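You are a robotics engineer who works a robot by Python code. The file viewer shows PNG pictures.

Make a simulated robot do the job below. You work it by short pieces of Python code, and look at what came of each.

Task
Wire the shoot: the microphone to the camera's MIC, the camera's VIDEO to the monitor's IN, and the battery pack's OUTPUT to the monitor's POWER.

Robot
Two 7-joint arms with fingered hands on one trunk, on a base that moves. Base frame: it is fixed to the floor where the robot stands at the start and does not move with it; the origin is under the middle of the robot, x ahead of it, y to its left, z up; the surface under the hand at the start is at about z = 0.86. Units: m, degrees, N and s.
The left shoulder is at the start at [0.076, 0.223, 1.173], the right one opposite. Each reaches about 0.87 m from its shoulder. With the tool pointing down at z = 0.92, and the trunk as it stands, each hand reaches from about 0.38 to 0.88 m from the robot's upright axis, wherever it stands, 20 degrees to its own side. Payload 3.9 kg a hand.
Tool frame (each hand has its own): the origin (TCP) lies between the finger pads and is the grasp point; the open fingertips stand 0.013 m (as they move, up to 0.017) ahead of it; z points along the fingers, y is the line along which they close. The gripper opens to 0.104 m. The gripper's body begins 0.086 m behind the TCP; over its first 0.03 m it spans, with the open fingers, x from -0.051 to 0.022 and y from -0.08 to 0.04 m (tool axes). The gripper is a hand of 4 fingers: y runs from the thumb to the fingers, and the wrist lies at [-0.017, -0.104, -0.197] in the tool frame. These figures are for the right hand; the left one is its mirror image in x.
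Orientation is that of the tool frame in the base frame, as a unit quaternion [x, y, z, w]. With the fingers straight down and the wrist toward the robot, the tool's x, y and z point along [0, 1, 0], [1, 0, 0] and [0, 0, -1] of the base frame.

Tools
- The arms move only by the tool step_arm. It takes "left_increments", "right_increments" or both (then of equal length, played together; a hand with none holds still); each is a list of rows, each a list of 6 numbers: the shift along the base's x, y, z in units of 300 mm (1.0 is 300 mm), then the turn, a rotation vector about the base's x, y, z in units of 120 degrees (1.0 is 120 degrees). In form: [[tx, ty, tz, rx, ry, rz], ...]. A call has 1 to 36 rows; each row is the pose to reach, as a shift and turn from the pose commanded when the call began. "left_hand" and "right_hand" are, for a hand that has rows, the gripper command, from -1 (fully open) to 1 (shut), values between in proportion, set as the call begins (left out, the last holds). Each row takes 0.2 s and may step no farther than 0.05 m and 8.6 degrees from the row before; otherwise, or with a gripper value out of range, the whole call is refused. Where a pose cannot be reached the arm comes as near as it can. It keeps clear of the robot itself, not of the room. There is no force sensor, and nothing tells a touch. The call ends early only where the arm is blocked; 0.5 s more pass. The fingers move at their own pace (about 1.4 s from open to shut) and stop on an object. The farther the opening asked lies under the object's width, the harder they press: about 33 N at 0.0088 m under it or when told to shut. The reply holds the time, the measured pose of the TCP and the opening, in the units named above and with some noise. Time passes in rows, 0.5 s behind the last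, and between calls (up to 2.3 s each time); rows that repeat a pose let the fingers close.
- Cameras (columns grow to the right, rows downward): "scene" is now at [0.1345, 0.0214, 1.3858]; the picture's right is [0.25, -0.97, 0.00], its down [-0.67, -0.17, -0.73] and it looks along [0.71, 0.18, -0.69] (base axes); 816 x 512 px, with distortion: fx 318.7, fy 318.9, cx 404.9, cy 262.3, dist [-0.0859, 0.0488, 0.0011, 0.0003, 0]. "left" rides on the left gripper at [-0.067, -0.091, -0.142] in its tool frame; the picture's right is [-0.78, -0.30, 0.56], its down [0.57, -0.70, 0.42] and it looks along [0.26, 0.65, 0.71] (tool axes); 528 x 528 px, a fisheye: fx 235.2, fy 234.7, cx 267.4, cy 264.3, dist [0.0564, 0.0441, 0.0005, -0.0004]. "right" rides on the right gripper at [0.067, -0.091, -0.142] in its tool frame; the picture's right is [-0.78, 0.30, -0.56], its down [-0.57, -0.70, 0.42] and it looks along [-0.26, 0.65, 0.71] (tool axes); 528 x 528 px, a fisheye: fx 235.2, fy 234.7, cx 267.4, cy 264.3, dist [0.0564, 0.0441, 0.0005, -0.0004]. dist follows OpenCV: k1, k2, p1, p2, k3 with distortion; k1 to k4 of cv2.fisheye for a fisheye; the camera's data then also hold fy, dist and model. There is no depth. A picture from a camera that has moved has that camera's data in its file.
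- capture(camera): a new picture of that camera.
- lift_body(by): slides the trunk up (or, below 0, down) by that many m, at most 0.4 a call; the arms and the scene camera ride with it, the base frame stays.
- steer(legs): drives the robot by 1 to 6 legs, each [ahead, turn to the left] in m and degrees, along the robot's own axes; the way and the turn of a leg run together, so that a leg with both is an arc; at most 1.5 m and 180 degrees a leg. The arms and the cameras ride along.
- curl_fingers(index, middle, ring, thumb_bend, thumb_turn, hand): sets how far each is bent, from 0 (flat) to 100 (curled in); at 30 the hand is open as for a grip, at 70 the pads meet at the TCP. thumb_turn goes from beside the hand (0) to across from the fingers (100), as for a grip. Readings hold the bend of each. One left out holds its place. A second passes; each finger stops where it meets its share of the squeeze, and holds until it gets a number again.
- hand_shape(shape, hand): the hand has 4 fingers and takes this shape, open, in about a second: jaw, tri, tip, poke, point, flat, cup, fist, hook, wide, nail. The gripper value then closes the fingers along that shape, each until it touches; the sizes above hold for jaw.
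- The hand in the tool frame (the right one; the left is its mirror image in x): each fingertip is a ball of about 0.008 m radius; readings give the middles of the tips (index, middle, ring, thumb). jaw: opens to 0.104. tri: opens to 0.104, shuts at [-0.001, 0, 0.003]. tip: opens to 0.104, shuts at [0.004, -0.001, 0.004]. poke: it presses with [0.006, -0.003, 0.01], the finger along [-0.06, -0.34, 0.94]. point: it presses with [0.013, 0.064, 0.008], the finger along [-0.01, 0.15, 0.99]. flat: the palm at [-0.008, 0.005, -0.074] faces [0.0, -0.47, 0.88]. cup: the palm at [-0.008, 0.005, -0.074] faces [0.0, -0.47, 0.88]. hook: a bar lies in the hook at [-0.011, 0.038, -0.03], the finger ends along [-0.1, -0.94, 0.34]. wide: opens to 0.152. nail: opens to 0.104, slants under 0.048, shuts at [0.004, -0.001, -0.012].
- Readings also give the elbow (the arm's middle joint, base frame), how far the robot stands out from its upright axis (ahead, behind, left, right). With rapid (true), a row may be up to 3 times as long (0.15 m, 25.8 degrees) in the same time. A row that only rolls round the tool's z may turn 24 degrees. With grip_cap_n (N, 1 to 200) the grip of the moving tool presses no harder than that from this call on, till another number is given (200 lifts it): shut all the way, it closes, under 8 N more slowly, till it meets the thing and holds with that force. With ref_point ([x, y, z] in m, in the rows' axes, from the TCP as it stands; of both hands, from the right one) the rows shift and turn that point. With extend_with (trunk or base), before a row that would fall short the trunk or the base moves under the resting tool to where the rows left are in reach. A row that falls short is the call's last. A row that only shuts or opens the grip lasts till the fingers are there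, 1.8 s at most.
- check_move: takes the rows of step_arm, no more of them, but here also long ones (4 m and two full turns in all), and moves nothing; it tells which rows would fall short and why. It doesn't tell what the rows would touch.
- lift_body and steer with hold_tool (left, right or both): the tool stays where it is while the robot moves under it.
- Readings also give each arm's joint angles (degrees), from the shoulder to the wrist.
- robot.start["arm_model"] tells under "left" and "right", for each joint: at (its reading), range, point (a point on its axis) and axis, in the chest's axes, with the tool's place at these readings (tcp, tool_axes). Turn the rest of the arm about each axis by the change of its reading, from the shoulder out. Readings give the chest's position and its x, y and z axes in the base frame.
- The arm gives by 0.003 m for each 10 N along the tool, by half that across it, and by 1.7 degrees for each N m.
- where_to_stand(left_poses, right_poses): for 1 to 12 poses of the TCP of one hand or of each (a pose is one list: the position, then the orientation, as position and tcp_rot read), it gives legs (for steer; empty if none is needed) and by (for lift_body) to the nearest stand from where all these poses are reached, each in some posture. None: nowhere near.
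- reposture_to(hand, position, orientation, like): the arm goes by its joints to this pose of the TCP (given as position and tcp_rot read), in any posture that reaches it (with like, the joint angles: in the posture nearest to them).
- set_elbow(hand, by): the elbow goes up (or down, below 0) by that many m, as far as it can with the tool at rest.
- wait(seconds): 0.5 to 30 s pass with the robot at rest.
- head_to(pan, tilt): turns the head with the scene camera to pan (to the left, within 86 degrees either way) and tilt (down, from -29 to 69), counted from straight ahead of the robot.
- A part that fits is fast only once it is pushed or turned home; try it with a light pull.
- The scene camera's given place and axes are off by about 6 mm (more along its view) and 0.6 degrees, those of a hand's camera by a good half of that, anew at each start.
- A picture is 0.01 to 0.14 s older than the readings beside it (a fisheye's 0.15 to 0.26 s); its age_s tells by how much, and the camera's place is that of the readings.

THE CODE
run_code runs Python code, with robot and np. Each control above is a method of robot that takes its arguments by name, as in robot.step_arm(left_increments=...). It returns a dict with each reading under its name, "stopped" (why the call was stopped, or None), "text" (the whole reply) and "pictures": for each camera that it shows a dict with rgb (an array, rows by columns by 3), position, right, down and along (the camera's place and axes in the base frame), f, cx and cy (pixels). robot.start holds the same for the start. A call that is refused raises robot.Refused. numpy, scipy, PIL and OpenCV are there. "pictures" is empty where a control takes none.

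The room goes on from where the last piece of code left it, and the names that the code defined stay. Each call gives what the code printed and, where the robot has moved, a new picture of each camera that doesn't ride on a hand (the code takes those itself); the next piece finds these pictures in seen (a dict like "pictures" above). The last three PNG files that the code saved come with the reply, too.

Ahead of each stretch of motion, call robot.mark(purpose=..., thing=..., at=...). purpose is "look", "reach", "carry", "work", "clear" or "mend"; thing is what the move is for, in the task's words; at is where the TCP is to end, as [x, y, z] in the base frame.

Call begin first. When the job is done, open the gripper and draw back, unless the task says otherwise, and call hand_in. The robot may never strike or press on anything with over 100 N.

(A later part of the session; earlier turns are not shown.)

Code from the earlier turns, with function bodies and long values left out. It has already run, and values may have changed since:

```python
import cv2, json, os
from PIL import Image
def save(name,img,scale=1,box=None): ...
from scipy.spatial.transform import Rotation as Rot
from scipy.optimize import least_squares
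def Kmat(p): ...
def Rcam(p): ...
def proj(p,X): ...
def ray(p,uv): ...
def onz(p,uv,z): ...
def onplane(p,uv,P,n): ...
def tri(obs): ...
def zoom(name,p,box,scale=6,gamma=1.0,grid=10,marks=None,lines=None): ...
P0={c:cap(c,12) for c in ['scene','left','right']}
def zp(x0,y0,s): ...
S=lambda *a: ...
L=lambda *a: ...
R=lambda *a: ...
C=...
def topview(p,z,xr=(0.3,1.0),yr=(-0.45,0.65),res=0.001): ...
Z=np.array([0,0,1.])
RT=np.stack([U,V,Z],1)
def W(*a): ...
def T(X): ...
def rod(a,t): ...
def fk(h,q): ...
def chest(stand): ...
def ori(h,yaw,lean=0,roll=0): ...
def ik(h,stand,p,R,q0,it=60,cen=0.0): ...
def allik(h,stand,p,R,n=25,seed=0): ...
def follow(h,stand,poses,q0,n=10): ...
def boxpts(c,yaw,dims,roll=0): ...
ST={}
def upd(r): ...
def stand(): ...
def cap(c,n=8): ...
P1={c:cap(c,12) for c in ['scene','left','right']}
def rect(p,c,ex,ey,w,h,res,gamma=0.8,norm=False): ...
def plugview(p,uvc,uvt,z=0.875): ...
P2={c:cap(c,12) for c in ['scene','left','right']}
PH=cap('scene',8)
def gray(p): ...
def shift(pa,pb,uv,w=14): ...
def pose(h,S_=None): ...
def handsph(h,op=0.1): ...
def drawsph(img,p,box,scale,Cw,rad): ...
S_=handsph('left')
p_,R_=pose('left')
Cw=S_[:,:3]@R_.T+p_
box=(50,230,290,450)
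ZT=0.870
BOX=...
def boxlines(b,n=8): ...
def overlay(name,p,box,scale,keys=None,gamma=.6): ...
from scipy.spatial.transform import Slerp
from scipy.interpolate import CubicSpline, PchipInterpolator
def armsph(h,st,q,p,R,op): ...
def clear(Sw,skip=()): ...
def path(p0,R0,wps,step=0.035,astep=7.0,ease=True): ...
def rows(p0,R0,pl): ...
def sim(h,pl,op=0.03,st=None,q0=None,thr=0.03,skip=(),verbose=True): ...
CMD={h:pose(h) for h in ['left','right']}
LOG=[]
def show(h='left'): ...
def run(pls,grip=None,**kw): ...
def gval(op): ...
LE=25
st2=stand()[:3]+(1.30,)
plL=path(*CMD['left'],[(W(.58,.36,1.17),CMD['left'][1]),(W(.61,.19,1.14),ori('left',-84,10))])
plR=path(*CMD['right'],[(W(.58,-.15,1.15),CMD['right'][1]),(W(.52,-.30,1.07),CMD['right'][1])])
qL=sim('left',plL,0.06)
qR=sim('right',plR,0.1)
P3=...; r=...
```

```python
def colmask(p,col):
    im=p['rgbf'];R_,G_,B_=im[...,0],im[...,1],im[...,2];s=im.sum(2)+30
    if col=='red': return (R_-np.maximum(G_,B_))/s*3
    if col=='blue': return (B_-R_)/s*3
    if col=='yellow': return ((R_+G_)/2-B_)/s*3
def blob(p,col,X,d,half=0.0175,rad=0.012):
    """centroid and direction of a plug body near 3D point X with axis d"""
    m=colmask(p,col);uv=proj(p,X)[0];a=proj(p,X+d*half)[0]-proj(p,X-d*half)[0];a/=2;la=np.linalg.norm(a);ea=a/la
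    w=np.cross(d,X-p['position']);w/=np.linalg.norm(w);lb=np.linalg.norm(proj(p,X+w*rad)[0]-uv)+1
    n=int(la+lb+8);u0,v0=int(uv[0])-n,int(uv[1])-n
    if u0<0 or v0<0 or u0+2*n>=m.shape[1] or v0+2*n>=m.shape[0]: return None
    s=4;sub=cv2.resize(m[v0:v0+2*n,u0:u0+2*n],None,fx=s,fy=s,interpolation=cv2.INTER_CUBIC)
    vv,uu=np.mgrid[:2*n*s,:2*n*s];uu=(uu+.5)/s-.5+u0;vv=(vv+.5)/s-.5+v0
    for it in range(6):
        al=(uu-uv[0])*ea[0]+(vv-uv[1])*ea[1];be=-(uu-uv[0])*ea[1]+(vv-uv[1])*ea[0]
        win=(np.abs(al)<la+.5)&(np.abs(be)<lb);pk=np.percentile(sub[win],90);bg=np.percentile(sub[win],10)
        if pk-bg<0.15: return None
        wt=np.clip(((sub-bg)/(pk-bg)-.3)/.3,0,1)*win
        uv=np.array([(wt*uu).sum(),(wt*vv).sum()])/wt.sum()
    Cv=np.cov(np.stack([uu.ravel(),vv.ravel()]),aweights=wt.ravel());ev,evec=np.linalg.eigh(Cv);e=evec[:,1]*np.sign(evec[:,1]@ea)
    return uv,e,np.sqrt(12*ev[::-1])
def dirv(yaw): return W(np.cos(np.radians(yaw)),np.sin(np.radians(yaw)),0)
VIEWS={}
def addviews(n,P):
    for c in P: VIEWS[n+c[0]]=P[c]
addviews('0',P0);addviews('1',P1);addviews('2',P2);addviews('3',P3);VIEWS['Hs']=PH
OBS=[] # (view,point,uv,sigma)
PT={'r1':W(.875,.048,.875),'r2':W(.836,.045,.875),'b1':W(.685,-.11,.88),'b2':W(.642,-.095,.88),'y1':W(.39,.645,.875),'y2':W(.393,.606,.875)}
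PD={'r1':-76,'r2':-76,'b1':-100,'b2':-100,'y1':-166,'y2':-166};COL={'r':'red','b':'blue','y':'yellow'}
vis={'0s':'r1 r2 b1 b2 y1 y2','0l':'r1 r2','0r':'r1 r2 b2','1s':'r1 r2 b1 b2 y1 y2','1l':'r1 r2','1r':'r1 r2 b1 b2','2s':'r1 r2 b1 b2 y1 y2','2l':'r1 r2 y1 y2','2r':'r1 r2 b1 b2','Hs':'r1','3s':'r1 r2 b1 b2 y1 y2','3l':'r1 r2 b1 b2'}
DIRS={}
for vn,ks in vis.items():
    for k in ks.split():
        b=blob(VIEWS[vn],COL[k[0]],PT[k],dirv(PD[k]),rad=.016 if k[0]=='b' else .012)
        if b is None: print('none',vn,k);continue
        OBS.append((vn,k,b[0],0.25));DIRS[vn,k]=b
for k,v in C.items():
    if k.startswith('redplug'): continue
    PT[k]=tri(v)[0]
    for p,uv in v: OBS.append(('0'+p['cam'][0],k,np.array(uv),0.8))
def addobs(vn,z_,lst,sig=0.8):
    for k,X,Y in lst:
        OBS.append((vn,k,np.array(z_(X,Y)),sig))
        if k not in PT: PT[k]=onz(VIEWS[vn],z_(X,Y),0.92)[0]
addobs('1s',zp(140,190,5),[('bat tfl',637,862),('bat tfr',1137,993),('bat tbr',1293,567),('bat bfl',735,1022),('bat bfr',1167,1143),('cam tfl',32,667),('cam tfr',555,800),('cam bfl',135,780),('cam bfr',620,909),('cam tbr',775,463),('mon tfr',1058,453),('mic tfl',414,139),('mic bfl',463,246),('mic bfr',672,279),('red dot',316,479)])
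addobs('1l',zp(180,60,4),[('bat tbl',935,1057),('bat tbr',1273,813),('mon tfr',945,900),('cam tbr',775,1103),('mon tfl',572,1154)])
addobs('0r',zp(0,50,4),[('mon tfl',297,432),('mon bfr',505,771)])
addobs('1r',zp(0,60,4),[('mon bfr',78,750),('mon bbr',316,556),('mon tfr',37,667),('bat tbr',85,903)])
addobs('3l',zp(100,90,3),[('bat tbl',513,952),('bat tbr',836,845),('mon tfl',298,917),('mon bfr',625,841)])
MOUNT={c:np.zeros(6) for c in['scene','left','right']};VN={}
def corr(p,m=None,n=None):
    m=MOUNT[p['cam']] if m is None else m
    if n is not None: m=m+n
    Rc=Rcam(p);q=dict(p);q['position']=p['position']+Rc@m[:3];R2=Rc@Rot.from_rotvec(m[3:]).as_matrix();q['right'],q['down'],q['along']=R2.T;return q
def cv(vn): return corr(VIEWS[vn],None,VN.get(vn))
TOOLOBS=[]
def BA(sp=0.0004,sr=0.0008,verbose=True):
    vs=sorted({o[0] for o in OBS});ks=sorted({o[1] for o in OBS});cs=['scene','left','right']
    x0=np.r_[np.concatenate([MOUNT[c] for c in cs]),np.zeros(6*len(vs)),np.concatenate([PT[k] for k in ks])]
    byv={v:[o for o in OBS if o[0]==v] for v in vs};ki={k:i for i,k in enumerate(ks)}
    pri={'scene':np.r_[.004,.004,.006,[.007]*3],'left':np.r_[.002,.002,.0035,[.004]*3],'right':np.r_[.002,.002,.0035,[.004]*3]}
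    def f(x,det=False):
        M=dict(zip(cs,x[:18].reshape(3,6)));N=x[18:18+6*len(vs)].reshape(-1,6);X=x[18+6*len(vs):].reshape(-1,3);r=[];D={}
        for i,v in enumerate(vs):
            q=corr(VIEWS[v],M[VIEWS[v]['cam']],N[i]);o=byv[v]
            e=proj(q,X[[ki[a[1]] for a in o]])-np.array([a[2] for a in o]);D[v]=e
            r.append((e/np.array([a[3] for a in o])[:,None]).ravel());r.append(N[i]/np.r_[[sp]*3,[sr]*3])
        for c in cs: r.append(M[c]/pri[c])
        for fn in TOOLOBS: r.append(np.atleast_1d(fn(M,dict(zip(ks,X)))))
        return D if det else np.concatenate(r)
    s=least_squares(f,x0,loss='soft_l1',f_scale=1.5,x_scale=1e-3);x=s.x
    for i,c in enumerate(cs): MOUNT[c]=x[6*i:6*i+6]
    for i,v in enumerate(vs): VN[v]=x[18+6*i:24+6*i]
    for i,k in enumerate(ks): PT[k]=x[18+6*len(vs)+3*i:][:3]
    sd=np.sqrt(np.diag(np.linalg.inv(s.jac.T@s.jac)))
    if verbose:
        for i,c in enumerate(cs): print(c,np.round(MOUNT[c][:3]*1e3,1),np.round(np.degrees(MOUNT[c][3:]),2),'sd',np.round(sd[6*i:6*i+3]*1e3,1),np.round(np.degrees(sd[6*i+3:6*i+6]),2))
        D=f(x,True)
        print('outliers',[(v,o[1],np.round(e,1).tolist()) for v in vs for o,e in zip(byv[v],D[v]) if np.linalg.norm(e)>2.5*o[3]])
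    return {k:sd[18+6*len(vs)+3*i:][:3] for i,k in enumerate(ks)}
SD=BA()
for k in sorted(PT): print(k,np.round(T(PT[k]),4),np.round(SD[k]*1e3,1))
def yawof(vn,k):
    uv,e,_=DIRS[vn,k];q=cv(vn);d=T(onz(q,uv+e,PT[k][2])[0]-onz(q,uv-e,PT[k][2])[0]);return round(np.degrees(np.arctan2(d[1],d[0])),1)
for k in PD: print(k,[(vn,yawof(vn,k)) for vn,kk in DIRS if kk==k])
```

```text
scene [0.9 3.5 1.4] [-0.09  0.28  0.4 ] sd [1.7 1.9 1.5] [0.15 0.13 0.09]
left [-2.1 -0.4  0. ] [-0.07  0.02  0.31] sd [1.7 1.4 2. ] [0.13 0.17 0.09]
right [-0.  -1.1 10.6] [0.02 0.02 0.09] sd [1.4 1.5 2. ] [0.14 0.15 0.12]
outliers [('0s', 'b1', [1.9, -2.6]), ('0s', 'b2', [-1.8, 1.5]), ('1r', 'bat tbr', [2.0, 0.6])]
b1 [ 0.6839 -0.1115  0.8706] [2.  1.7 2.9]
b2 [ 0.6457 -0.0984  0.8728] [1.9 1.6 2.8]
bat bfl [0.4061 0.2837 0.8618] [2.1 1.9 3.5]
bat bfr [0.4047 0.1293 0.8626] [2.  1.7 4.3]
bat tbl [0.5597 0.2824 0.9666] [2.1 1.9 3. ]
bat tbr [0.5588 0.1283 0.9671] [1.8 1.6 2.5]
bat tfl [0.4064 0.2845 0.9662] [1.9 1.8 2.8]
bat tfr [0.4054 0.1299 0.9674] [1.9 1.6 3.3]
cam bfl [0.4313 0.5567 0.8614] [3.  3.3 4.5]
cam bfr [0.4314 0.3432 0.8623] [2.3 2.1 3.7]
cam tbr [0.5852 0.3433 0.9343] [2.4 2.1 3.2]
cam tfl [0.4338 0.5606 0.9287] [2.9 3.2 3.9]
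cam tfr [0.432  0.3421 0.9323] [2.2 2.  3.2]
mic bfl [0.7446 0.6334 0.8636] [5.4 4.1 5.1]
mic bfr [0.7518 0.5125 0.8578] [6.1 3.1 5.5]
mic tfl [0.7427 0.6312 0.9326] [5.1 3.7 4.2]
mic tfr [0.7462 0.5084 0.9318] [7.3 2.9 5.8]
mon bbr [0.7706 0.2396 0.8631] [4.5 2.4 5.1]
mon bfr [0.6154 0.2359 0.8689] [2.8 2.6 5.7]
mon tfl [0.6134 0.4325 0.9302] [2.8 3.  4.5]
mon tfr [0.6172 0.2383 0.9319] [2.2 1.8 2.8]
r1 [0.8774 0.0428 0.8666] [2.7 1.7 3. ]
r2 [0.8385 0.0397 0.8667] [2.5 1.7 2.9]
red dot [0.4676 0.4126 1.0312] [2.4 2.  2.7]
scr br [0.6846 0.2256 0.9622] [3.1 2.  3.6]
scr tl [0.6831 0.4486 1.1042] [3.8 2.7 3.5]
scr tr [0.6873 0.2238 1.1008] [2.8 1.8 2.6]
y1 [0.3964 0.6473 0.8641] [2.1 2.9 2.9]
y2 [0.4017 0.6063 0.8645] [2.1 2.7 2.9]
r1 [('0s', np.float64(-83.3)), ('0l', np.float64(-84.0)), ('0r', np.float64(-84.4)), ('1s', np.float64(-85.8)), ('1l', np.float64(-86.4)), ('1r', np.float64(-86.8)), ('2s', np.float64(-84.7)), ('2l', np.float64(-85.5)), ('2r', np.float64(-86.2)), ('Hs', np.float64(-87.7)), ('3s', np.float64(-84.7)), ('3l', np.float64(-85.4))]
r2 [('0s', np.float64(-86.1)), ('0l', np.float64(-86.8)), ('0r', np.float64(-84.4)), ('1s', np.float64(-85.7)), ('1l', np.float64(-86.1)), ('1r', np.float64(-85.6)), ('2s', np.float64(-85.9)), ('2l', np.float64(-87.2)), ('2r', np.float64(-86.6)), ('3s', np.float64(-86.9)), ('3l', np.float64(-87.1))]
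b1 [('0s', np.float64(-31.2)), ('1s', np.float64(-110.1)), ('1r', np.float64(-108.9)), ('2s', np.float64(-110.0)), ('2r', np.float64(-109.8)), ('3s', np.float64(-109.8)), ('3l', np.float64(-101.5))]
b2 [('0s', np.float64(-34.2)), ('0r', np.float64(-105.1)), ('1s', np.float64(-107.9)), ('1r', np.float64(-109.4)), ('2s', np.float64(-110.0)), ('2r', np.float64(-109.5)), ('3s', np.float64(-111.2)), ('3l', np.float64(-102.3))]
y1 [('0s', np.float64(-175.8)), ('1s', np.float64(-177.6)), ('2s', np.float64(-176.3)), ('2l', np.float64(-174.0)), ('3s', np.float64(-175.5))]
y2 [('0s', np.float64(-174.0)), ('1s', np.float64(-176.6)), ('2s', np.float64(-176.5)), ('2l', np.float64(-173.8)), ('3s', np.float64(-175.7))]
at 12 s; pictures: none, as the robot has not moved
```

```python
OBS=[o for o in OBS if not(o[0]=='0s' and o[1] in('b1','b2'))]
ZT=0.861
BOX.update({'cam':[.431,.585,.343,.559,ZT,.933],'cambody':[.464,.548,.403,.507,.948,1.047],'camhandle':[.496,.514,.413,.497,1.04,1.078],'lens':[.466,.546,.315,.41,.957,1.036],
'bat':[.405,.560,.128,.284,ZT,.968],'bathandle':[.474,.491,.155,.26,.967,1.004],'mon':[.616,.770,.237,.44,ZT,.933],'screen':[.683,.706,.224,.45,.955,1.104],
'mic':[.744,.868,.51,.633,ZT,.933],'mictop':[.77,.87,.49,.62,1.0,1.08],'table':[.348,.96,-1.2,1.5,ZT-.03,ZT]})
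SKEW=14.0;PC=np.array([-0.0038,-0.0014,0.0036])
def tool(pc,yaw,lean,roll=0,skew=None,PCv=None):
    R=ori('left',yaw,lean,roll)@Rot.from_euler('z',-(SKEW if skew is None else skew),degrees=True).as_matrix()
    return np.array(pc)-R@(PC if PCv is None else PCv),R
LE=28
g=PT['r2']+np.array([0,0,.0025])
pl=path(*CMD['left'],[tool(W(.70,.09,1.08),-86,20),tool(g+W(-.02,.01,.11),-86,LE)])
q=sim('left',pl,0.023)
sim('left',path(*pl[-1],[tool(g,-86,LE)]),0.023,q0=q)
print(robot.check_move(left_increments=rows(*CMD['left'],pl+[tool(g,-86,LE)]))['text'])
S_=armsph('left',stand(),q,*tool(g,-86,LE),0.012);print(np.round((S_[:20,2]-S_[:20,3]-ZT)*1000))
```

```text
left rows 11 ikerr 0.0000 q [ 53.  33. -57.  78.  39. -53.  84.] elbow [0.42 0.33 1.17] {}
left rows 6 ikerr 0.0000 q [ 53.  19. -63.  51.  38. -37.  80.] elbow [0.42 0.27 1.14] {'table': (-0.001, 5, 0)}
every row is in reach
left fingertips at the last pose, as now bent (base frame): [[0.841, -0.172, 0.868], [0.822, -0.133, 0.905], [0.818, -0.112, 0.905], [0.802, -0.166, 0.87]]
[-1.  9. 24. 45. 59.  2. 16. 38. 58. 75. 10. 16. 36. 33. 48.  4. 13. 35.
 23. 39.]
at 12 s; pictures: scene
```

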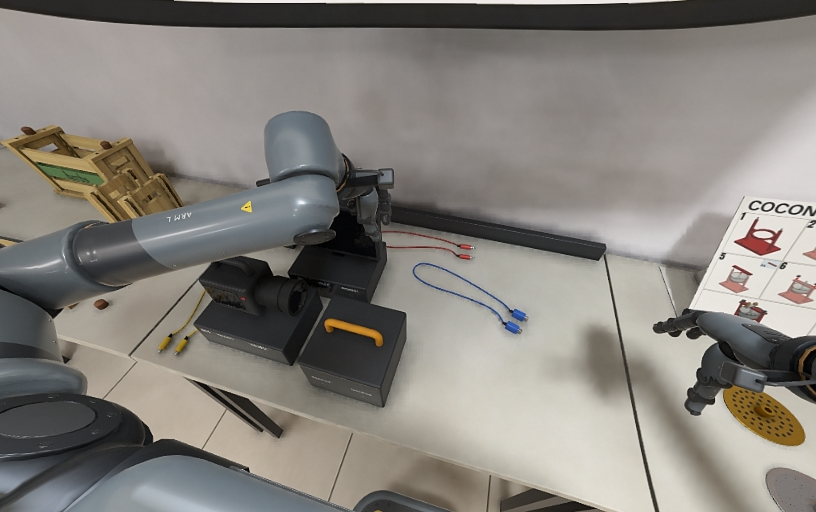

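```python
robot.mark(purpose='reach',thing='microphone cable plug',at=tool(g,-86,LE)[0].tolist())
r=run({'left':pl})
P4={c:cap(c,10) for c in ['scene','left','right']};addviews('4',P4)
def snap(n,cams=('left',),k=10):
    for c in cams:
        p=cap(c,k);p['ST']=dict(ST);VIEWS[n+c[0]]=p
for c in P4: P4[c]['ST']=dict(ST)
def tipsw(S_=None,h='left'):
    S_=S_ or ST;p,R=pose(h,S_);return np.array(S_[h+'_fingertips'])@R.T+p
q=cv('4l');zoom('a.png',q,(200,200,420,400),6,.7,marks=proj(q,np.vstack([PT['r1'],PT['r2'],tipsw()])))
zoom('b.png',cv('4r'),(0,60,280,340),4,.7,marks=proj(cv('4r'),np.vstack([PT['r1'],PT['r2'],tipsw()])))
```

```text
left t 14.6 uvz [0.8194 0.0542 0.9802] err mm [ 0.8 -0.8 -0.3] rot err [-0.02  0.17  0.02] open 0.0226 q [50.1, 30.1, -53.0, 76.9, 35.9, -55.0, 81.3] elbow [0.42 0.32 1.16] chest z 1.3034
["left joints allow a turn about the tool's z of: [40.0, -70.0]"]
at 15 s; pictures: scene, a.png, b.png
```

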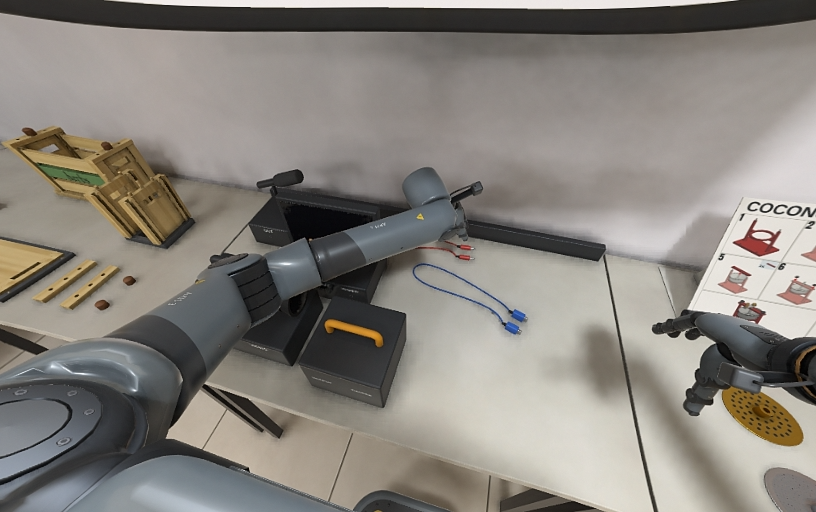

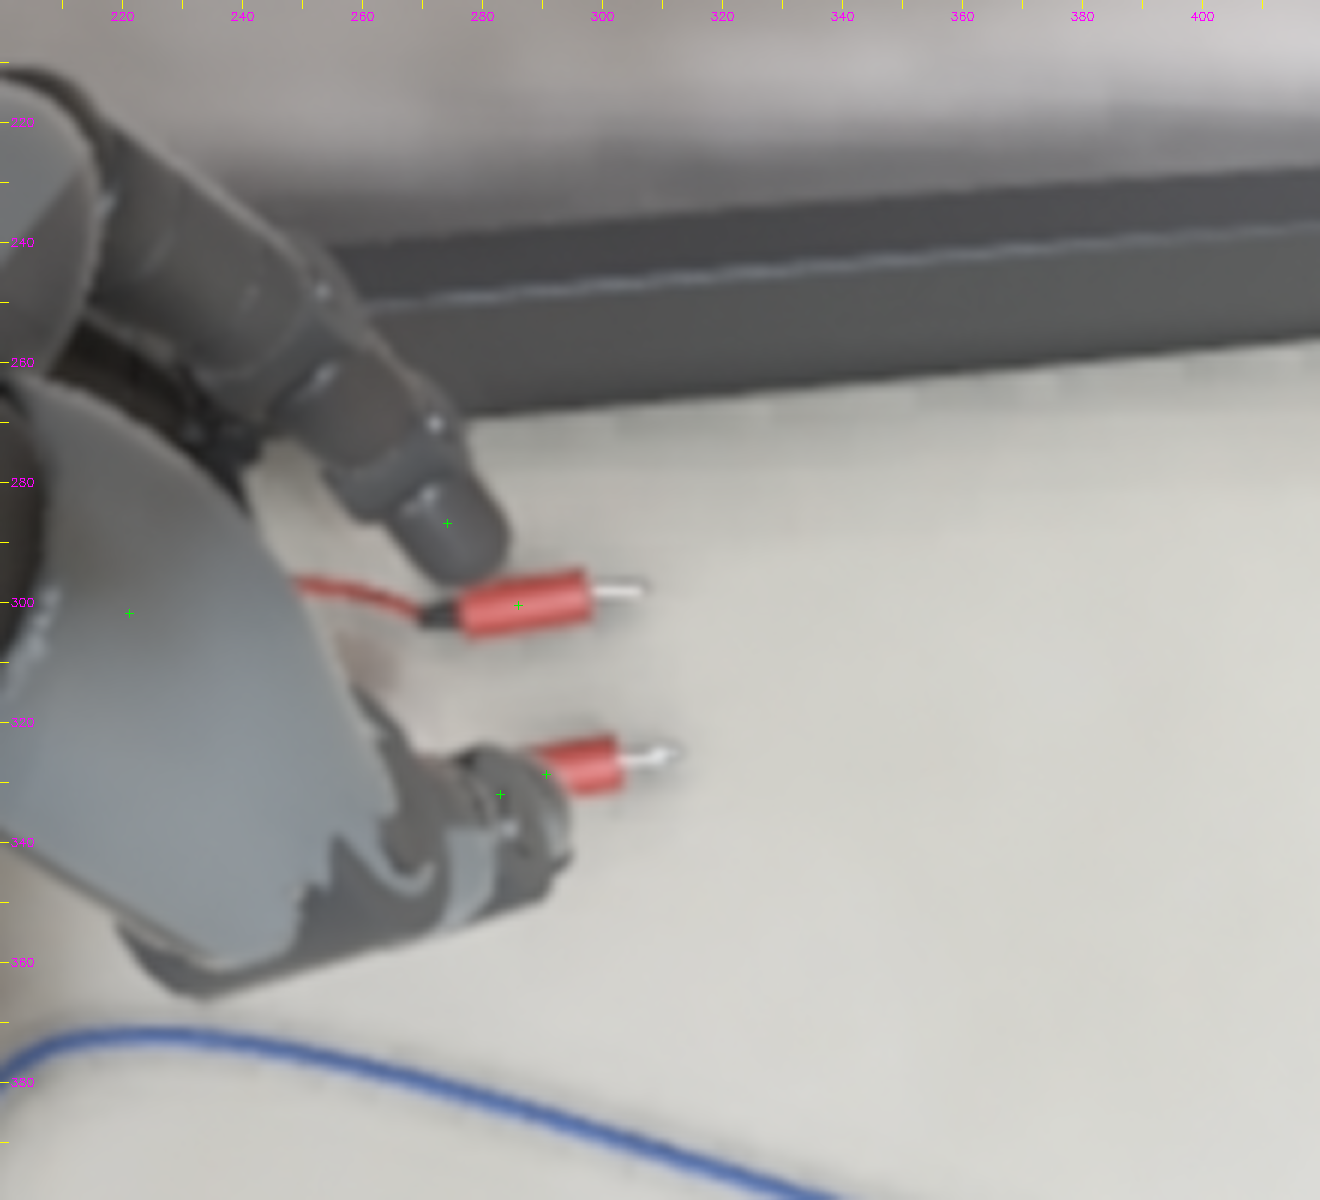

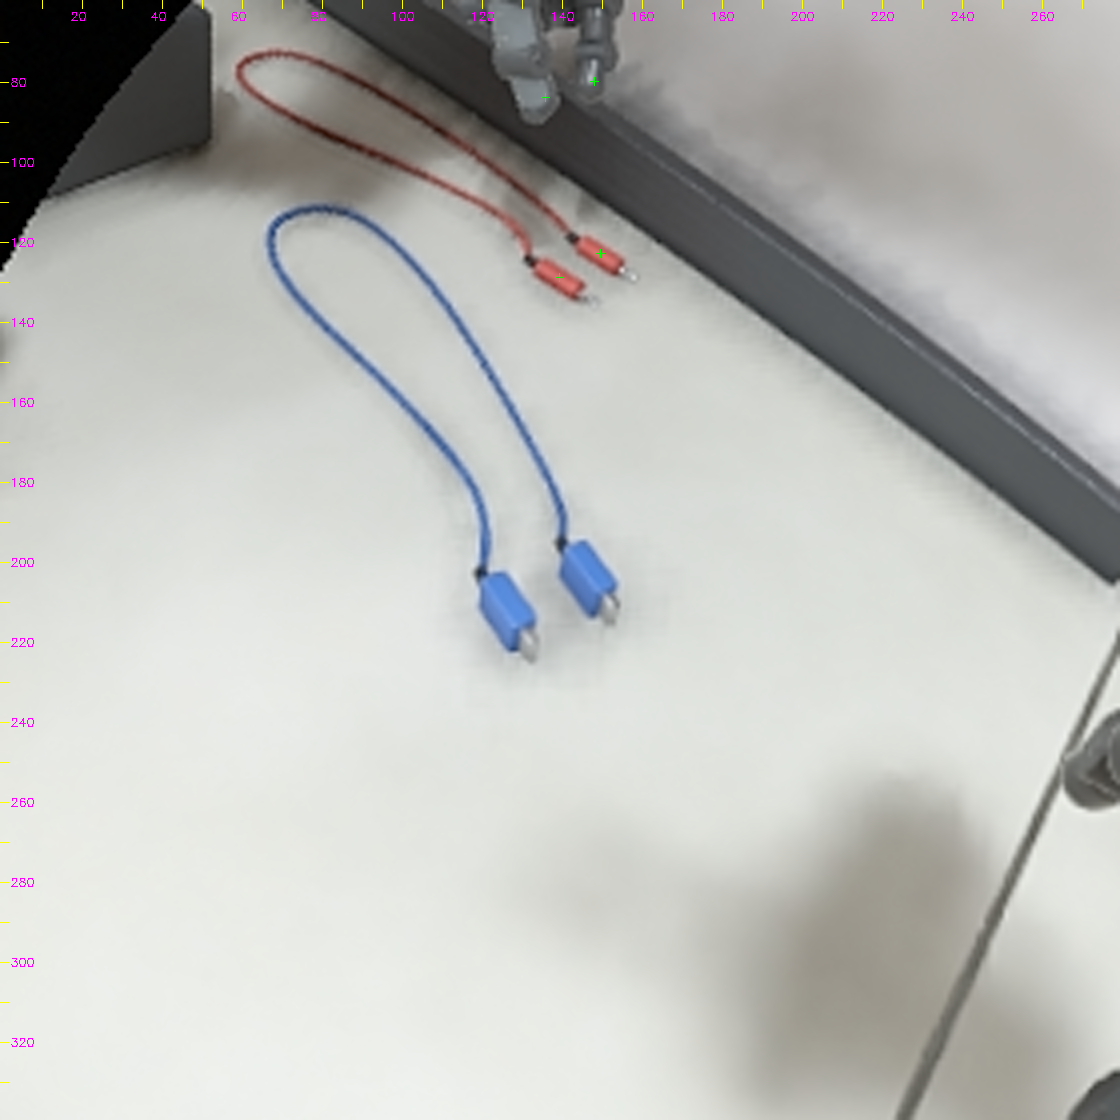

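```python
def addblobs(vn,ks,sig=0.25):
    for k in ks.split():
        b=blob(cv(vn),COL[k[0]],PT[k],dirv(PD[k]),rad=.016 if k[0]=='b' else .011)
        if b is None: print('none',vn,k);continue
        OBS.append((vn,k,b[0],sig if k[0]!='b' else sig*1.3));DIRS[vn,k]=b
PD.update(r1=-86,r2=-86,b1=-110,b2=-110,y1=-176,y2=-176)
addblobs('4l','r1');addblobs('4r','r1 r2 b1 b2');addblobs('4s','r2 b1 b2 y1 y2');addblobs('3r','r1 r2 b1 b2')
def campose_tool(p,h='left'):
    """tool pose implied by the given hand-camera pose"""
    Rc=Rcam(p);R=Rc@CAMR[h].T;return p['position']-R@CAMP[h],R
def avgmount(h,items):
    ps=[];Rs=[]
    for S_,p in items:
        t,R=pose(h,S_);ps.append(R.T@(p['position']-t));Rs.append(R.T@Rcam(p))
    print(h,np.round(np.mean(ps,0),4),'sd',np.round(np.std(ps,0),4));return np.mean(ps,0),Rot.from_matrix(Rs).mean().as_matrix()
CAMP={};CAMR={}
CAMP['left'],CAMR['left']=avgmount('left',[(robot.start,P0['left']),(ST,P4['left'])])
CAMP['left']=np.array([-0.0672,-0.0912,-0.1422])
print(np.round(CAMR['left'].T,3))
def toolobs(Xt,uv,sig):
    p=dict(P4['left']);p['position']=CAMP['left'];p['right'],p['down'],p['along']=CAMR['left'].T
    TOOLOBS.append(lambda M,X:(proj(corr(p,M['left']),Xt)[0]-uv)/sig)
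def worldobs(vn,Xw,uv,sig):
    p=VIEWS[vn];TOOLOBS.append(lambda M,X:(proj(corr(p,M[p['cam']]),Xw)[0]-uv)/sig)
toolobs(np.array(ST['left_fingertips'][0]),np.array([275.0,287.6]),0.7)
tw=tipsw();z_=zp(0,60,4)
worldobs('4r',tw[0],np.array(z_(590,82)),0.7);worldobs('4r',tw[3],np.array(z_(536,104)),0.9)
SD=BA()
for k in ['r1','r2','b1','b2','y1','y2']: print(k,np.round(T(PT[k]),4),np.round(SD[k]*1e3,1))
print(yawof('4l','r1'),yawof('4r','r2'),DIRS['4l','r1'][2]*np.linalg.norm(PT['r1']-P4['left']['position'])/235)
g=PT['r2']+np.array([0,0,.0025])+dirv(-86)*-0.001
pl=path(*CMD['left'],[tool(g+W(0,0,.03),-86,LE)],step=0.03)
r=run({'left':pl});snap('5',('left','right'))
q=cv('5l');zoom('a.png',q,(230,240,360,380),8,.7,marks=proj(q,np.vstack([PT['r1'],PT['r2'],tipsw()])))
zoom('b.png',cv('5r'),(100,80,180,150),12,.7,marks=proj(cv('5r'),np.vstack([PT['r1'],PT['r2'],tipsw()])))
```

```text
none 4s y1
none 4s y2
left [-0.0669 -0.0917 -0.1419] sd [0.001  0.0003 0.0002]
[[-0.776 -0.294  0.558]
 [ 0.572 -0.701  0.426]
 [ 0.266  0.65   0.712]]
scene [0.5 3.4 1. ] [-0.09  0.28  0.44] sd [1.5 1.6 1.2] [0.12 0.11 0.08]
left [-3.2  0.2 -0.2] [-0.01  0.07  0.34] sd [0.7 0.8 1.4] [0.11 0.13 0.08]
right [ 0.8 -0.9 10.6] [ 0.02 -0.05  0.24] sd [1.2 1.2 1.3] [0.11 0.13 0.09]
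outliers [('1r', 'bat tbr', [2.0, 0.7])]
r1 [0.8773 0.0429 0.8668] [1.2 0.7 1.5]
r2 [0.8384 0.0399 0.867 ] [1.2 0.7 1.5]
b1 [ 0.6828 -0.1109  0.8724] [1.1 0.8 1.5]
b2 [ 0.6453 -0.098   0.8727] [1.1 0.7 1.5]
y1 [0.3967 0.6484 0.8641] [1.5 1.9 2.4]
y2 [0.4019 0.6074 0.8645] [1.4 1.7 2.3]
-86.1 -86.0 [0.0285173  0.01184061]
left t 16.5 uvz [0.8388 0.0463 0.9019] err mm [0.4 0.2 1.1] rot err [-0.02  0.17  0.02] open 0.0226 q [51.2, 21.0, -57.5, 57.7, 35.2, -42.7, 78.8] elbow [0.42 0.28 1.15] chest z 1.3018
["left joints allow a turn about the tool's z of: [30.0, -40.0]"]
at 17 s; pictures: scene, a.png, b.png
```

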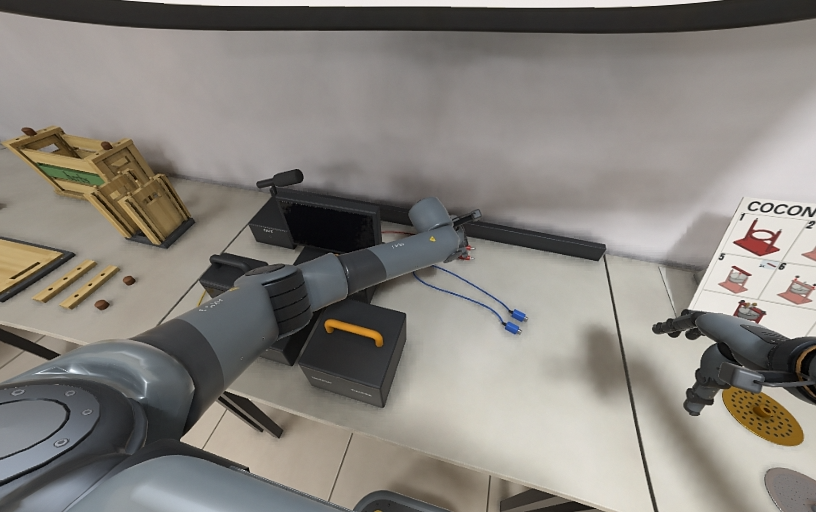

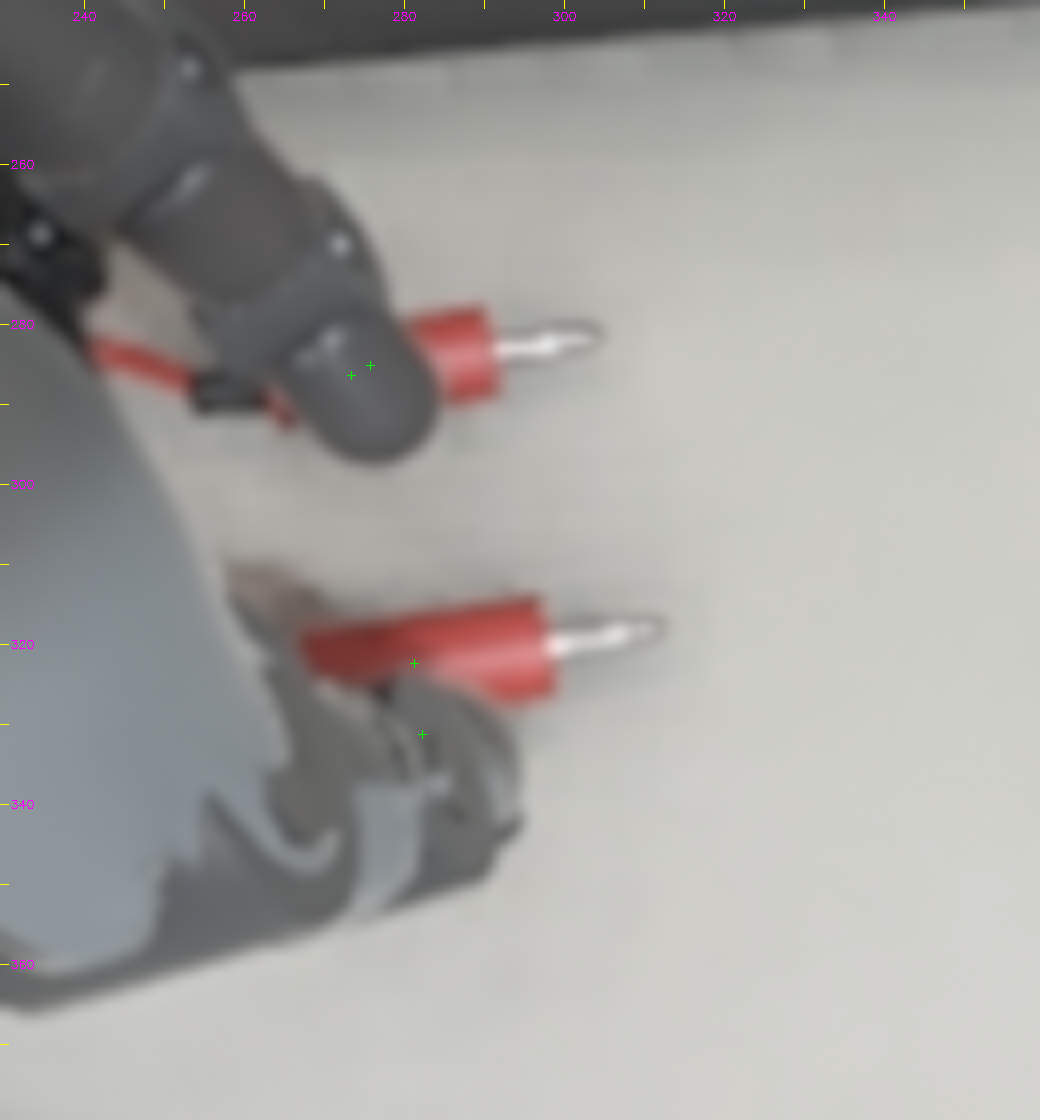

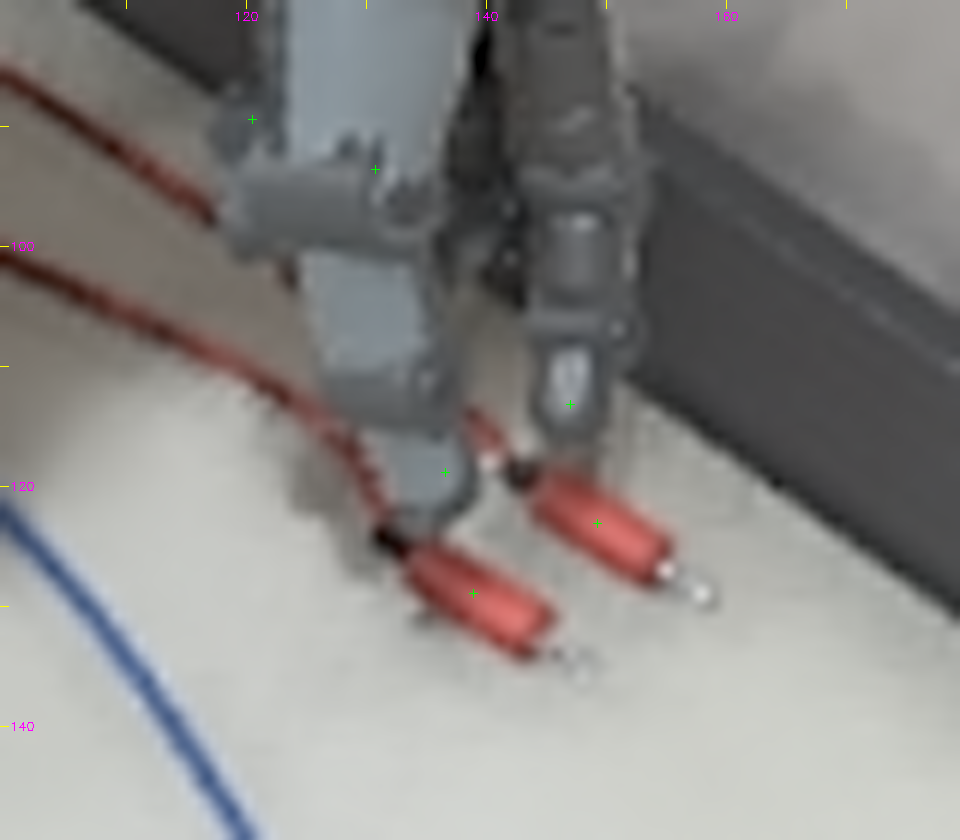

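```python
g=PT['r2']+np.array([0,0,.0015])
pl=path(*CMD['left'],[tool(g,-86,LE)],step=0.012)
r=run({'left':pl});snap('6',('left','right'))
print(ST['left_fingertips'],np.round(T(tipsw()),4))
print('cam-implied',np.round(T(campose_tool(VIEWS['6l'])[0]-CMD['left'][0])*1e3,1))
q=cv('6l');zoom('a.png',q,(230,240,360,380),8,.7,marks=proj(q,np.vstack([PT['r1'],PT['r2'],tipsw()])))
zoom('b.png',cv('6r'),(100,85,180,155),12,.7,marks=proj(cv('6r'),np.vstack([PT['r1'],PT['r2'],tipsw()])))
```

```text
left t 17.9 uvz [0.8381 0.045  0.8717] err mm [-0.4 -0.1  1.9] rot err [-0.18 -0.12  0.09] open 0.0232 q [51.0, 17.3, -58.4, 50.3, 34.8, -37.8, 77.6] elbow [0.42 0.26 1.14] chest z 1.3023
["left joints allow a turn about the tool's z of: [30.0, -30.0]"]
[[-0.0076, 0.0176, 0.0037], [0.011, -0.0039, -0.0444], [0.03, -0.0075, -0.0546], [-0.0004, -0.0209, 0.0036]] [[0.8572 0.0419 0.8699]
 [0.8295 0.074  0.9062]
 [0.8199 0.0937 0.9069]
 [0.8184 0.0371 0.8711]]
cam-implied [ 0.7 -0.4  1.7]
at 18 s; pictures: scene, a.png, b.png
```

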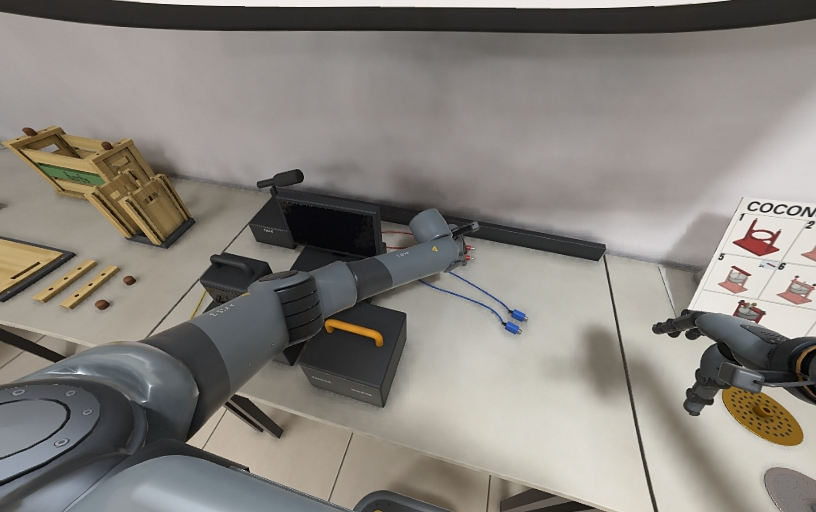

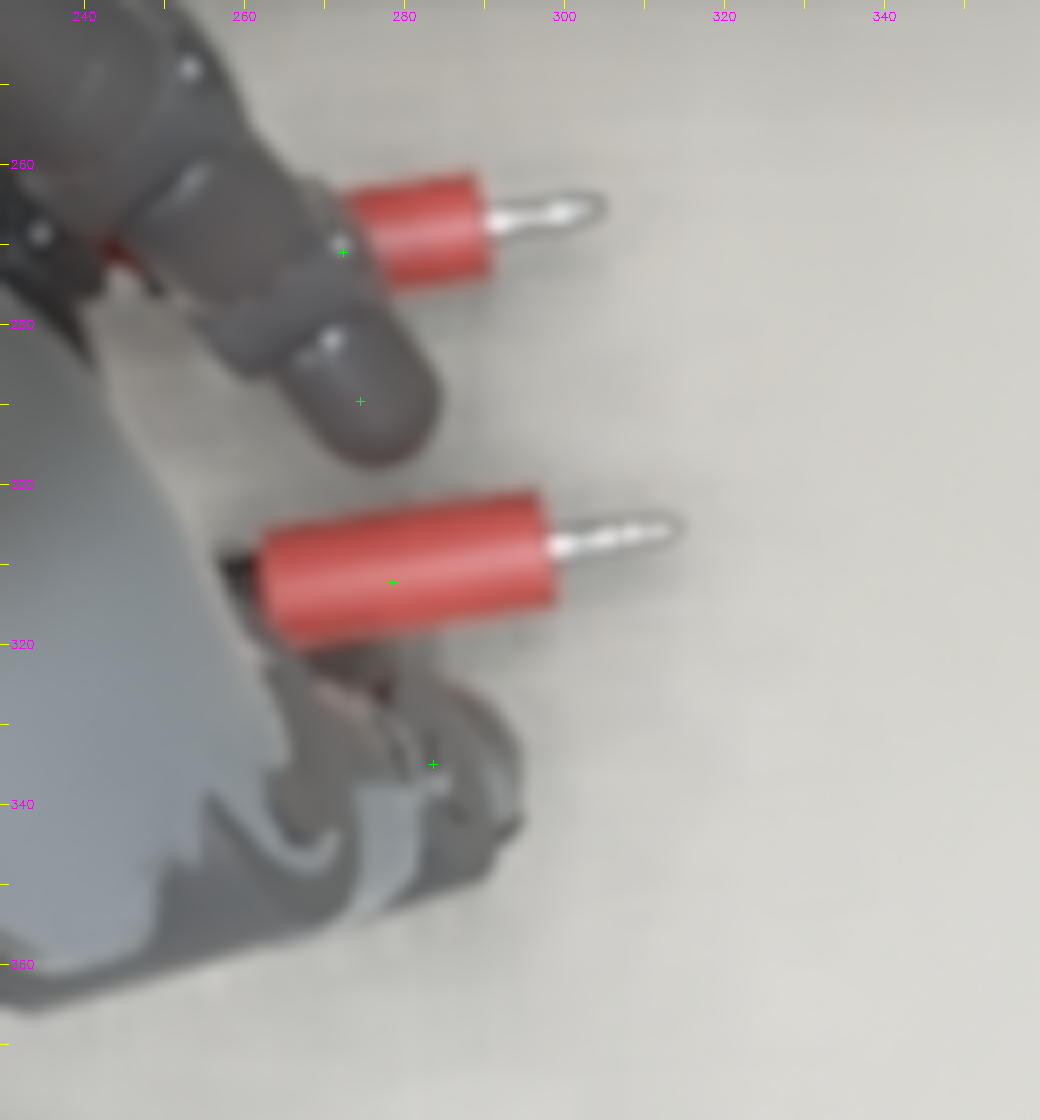

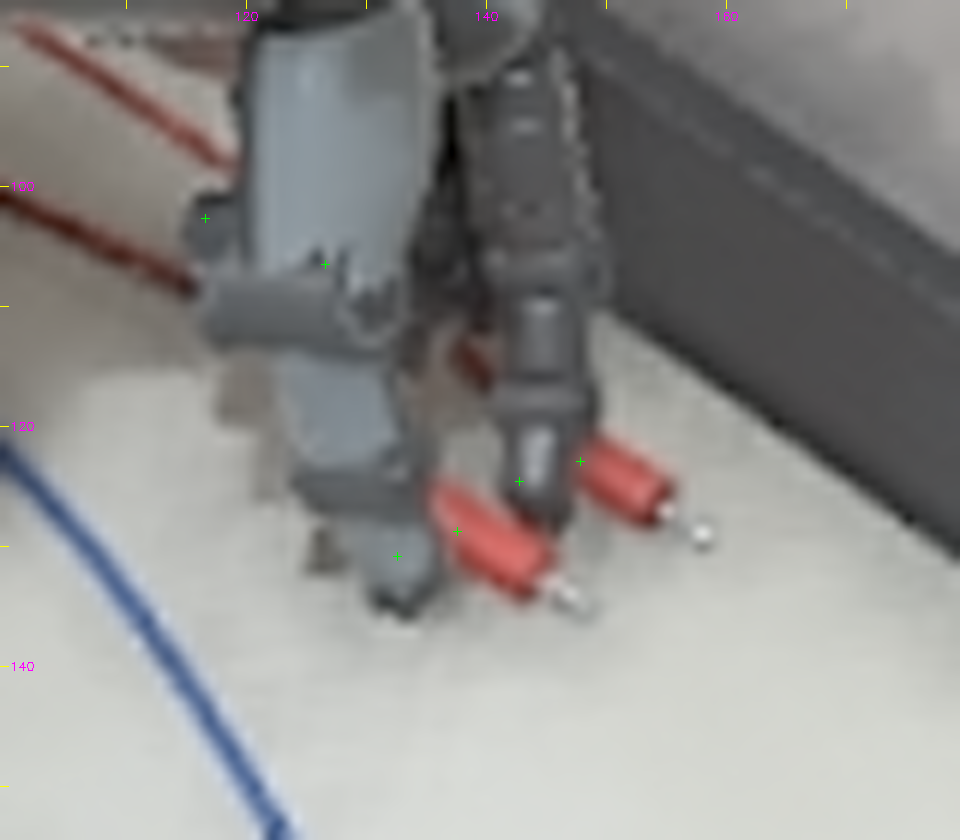

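```python
p,R=CMD['left']
r=run({'left':[(p+W(0,0,-.0012),R)]})
print(ST['left_fingertips'])
r=run({'left':[CMD['left']]*3},{'left':1},grip_cap_n=20)
snap('7',('left','right'))
print(ST['left_fingertips'],ST['left_bend'])
q=cv('7l');a=zoom(None,q,(240,260,330,350),9,.7)
b=zoom(None,cv('7r'),(115,100,169,154),15,.7)
Image.fromarray(np.hstack([a,b])).save('a.png')
```

```text
left t 18.6 uvz [0.8384 0.0448 0.8712] err mm [-0.1 -0.4  2.6] rot err [-0.18 -0.12  0.09] open 0.0261 q [51.1, 17.0, -58.5, 49.8, 34.9, -37.6, 77.5] elbow [0.42 0.26 1.14] chest z 1.3023
["left joints allow a turn about the tool's z of: [20.0, -30.0]"]
[[-0.0076, 0.0176, 0.0037], [0.011, -0.0039, -0.0444], [0.03, -0.0075, -0.0546], [-0.0004, -0.0209, 0.0036]]
left t 19.9 uvz [0.8372 0.0426 0.8731] err mm [-1.3 -2.5  4.5] rot err [-0.07  0.08  0.04] open 0.0054 q [51.2, 17.0, -58.4, 50.0, 35.5, -37.9, 77.2] elbow [0.42 0.26 1.14] chest z 1.3024
["left joints allow a turn about the tool's z of: [20.0, -30.0]"]
[[-0.0062, 0.0075, 0.0037], [0.0113, -0.0039, -0.0485], [0.0301, -0.0072, -0.0559], [0.0002, -0.0113, 0.0028]] [70.0, 94.0, 96.0, 68.0, 100.0]
at 20 s; pictures: scene, a.png
```

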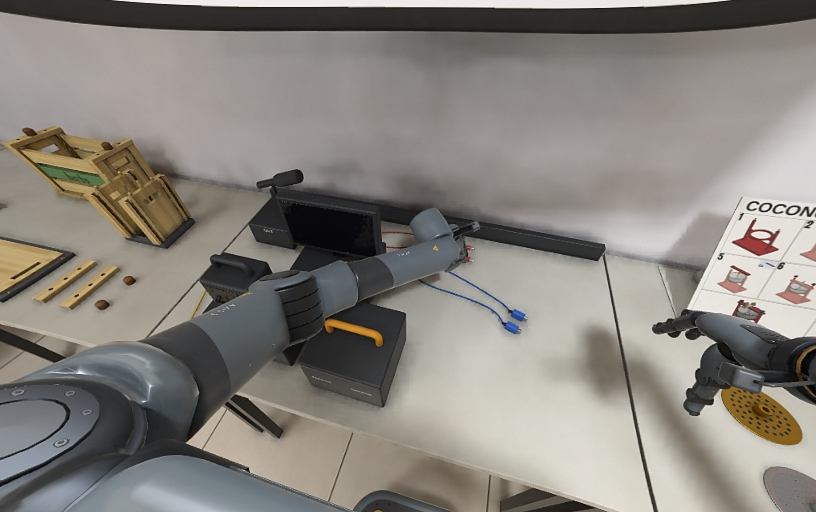

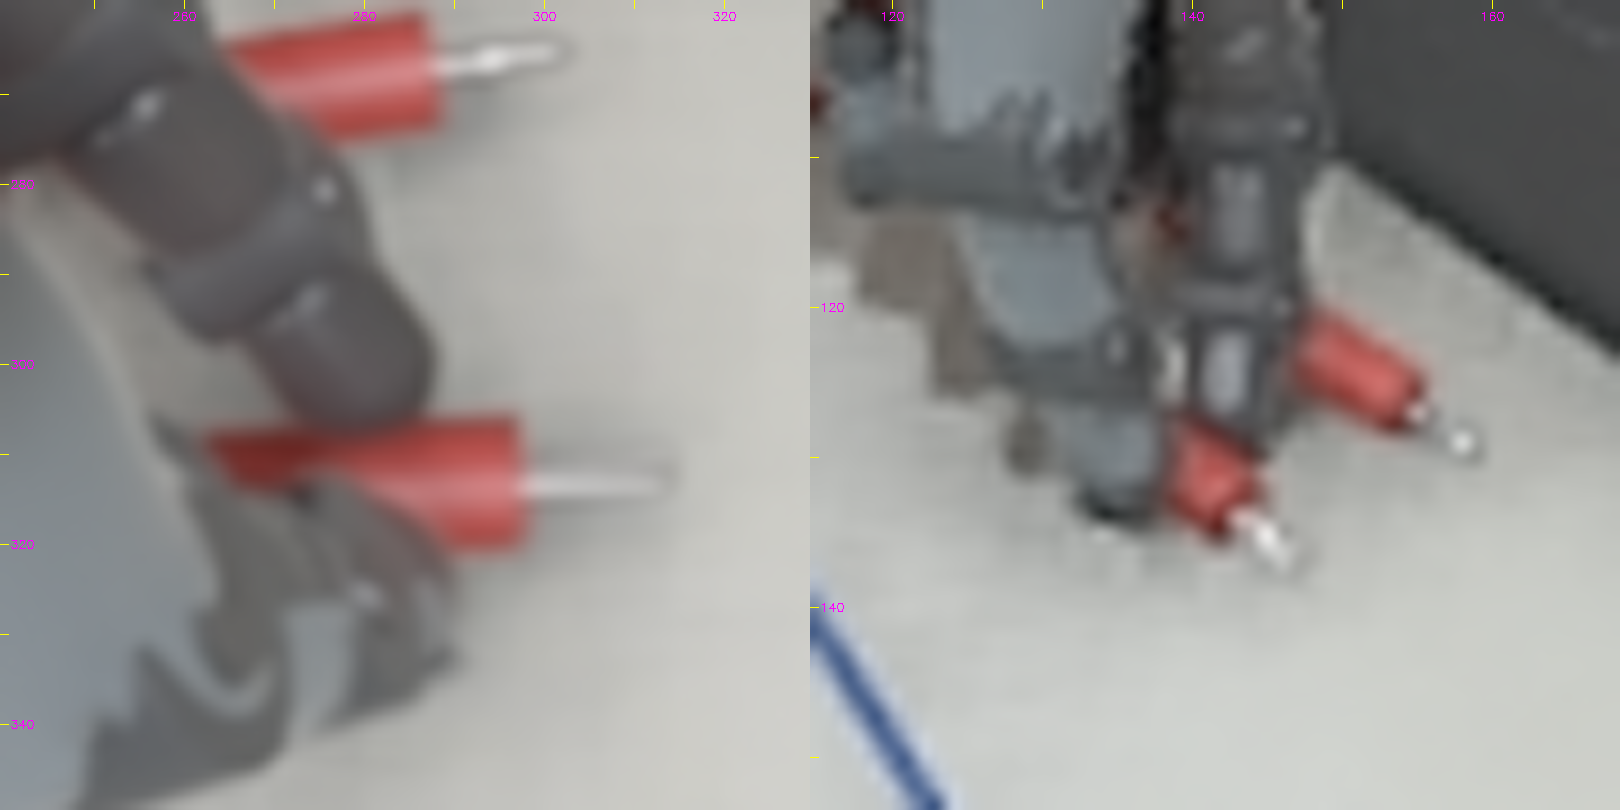

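```python
p,R=CMD['left']
r=run({'left':[(p+W(0,0,z),R) for z in(.005,.010,.016)]})
snap('8',('left','right'))
print(ST['left_fingertips'],ST['left_bend'])
def pair(n,bl=(240,260,330,350),br=(115,95,169,149)):
    a=zoom(None,VIEWS[n+'l'],bl,810//(bl[3]-bl[1]),.7);b=zoom(None,VIEWS[n+'r'],br,810//(br[3]-br[1]),.7);h=min(len(a),len(b))
    Image.fromarray(np.hstack([a[:h],b[:h]])).save('a.png')
pair('8')
```

```text
left t 21.2 uvz [0.8373 0.0447 0.8841] err mm [-1.2 -0.4 -0.5] rot err [-0.07  0.12  0.2 ] open 0.0021 q [50.9, 18.8, -57.5, 53.8, 34.6, -40.4, 78.0] elbow [0.42 0.27 1.14] chest z 1.3017
["left joints allow a turn about the tool's z of: [30.0, -40.0]"]
[[-0.0062, 0.0075, 0.0037], [0.0113, -0.0039, -0.0485], [0.0301, -0.0072, -0.0559], [-0.0002, -0.0091, 0.0028]] [70.0, 95.0, 96.0, 69.0, 100.0]
at 21 s; pictures: scene, a.png
```

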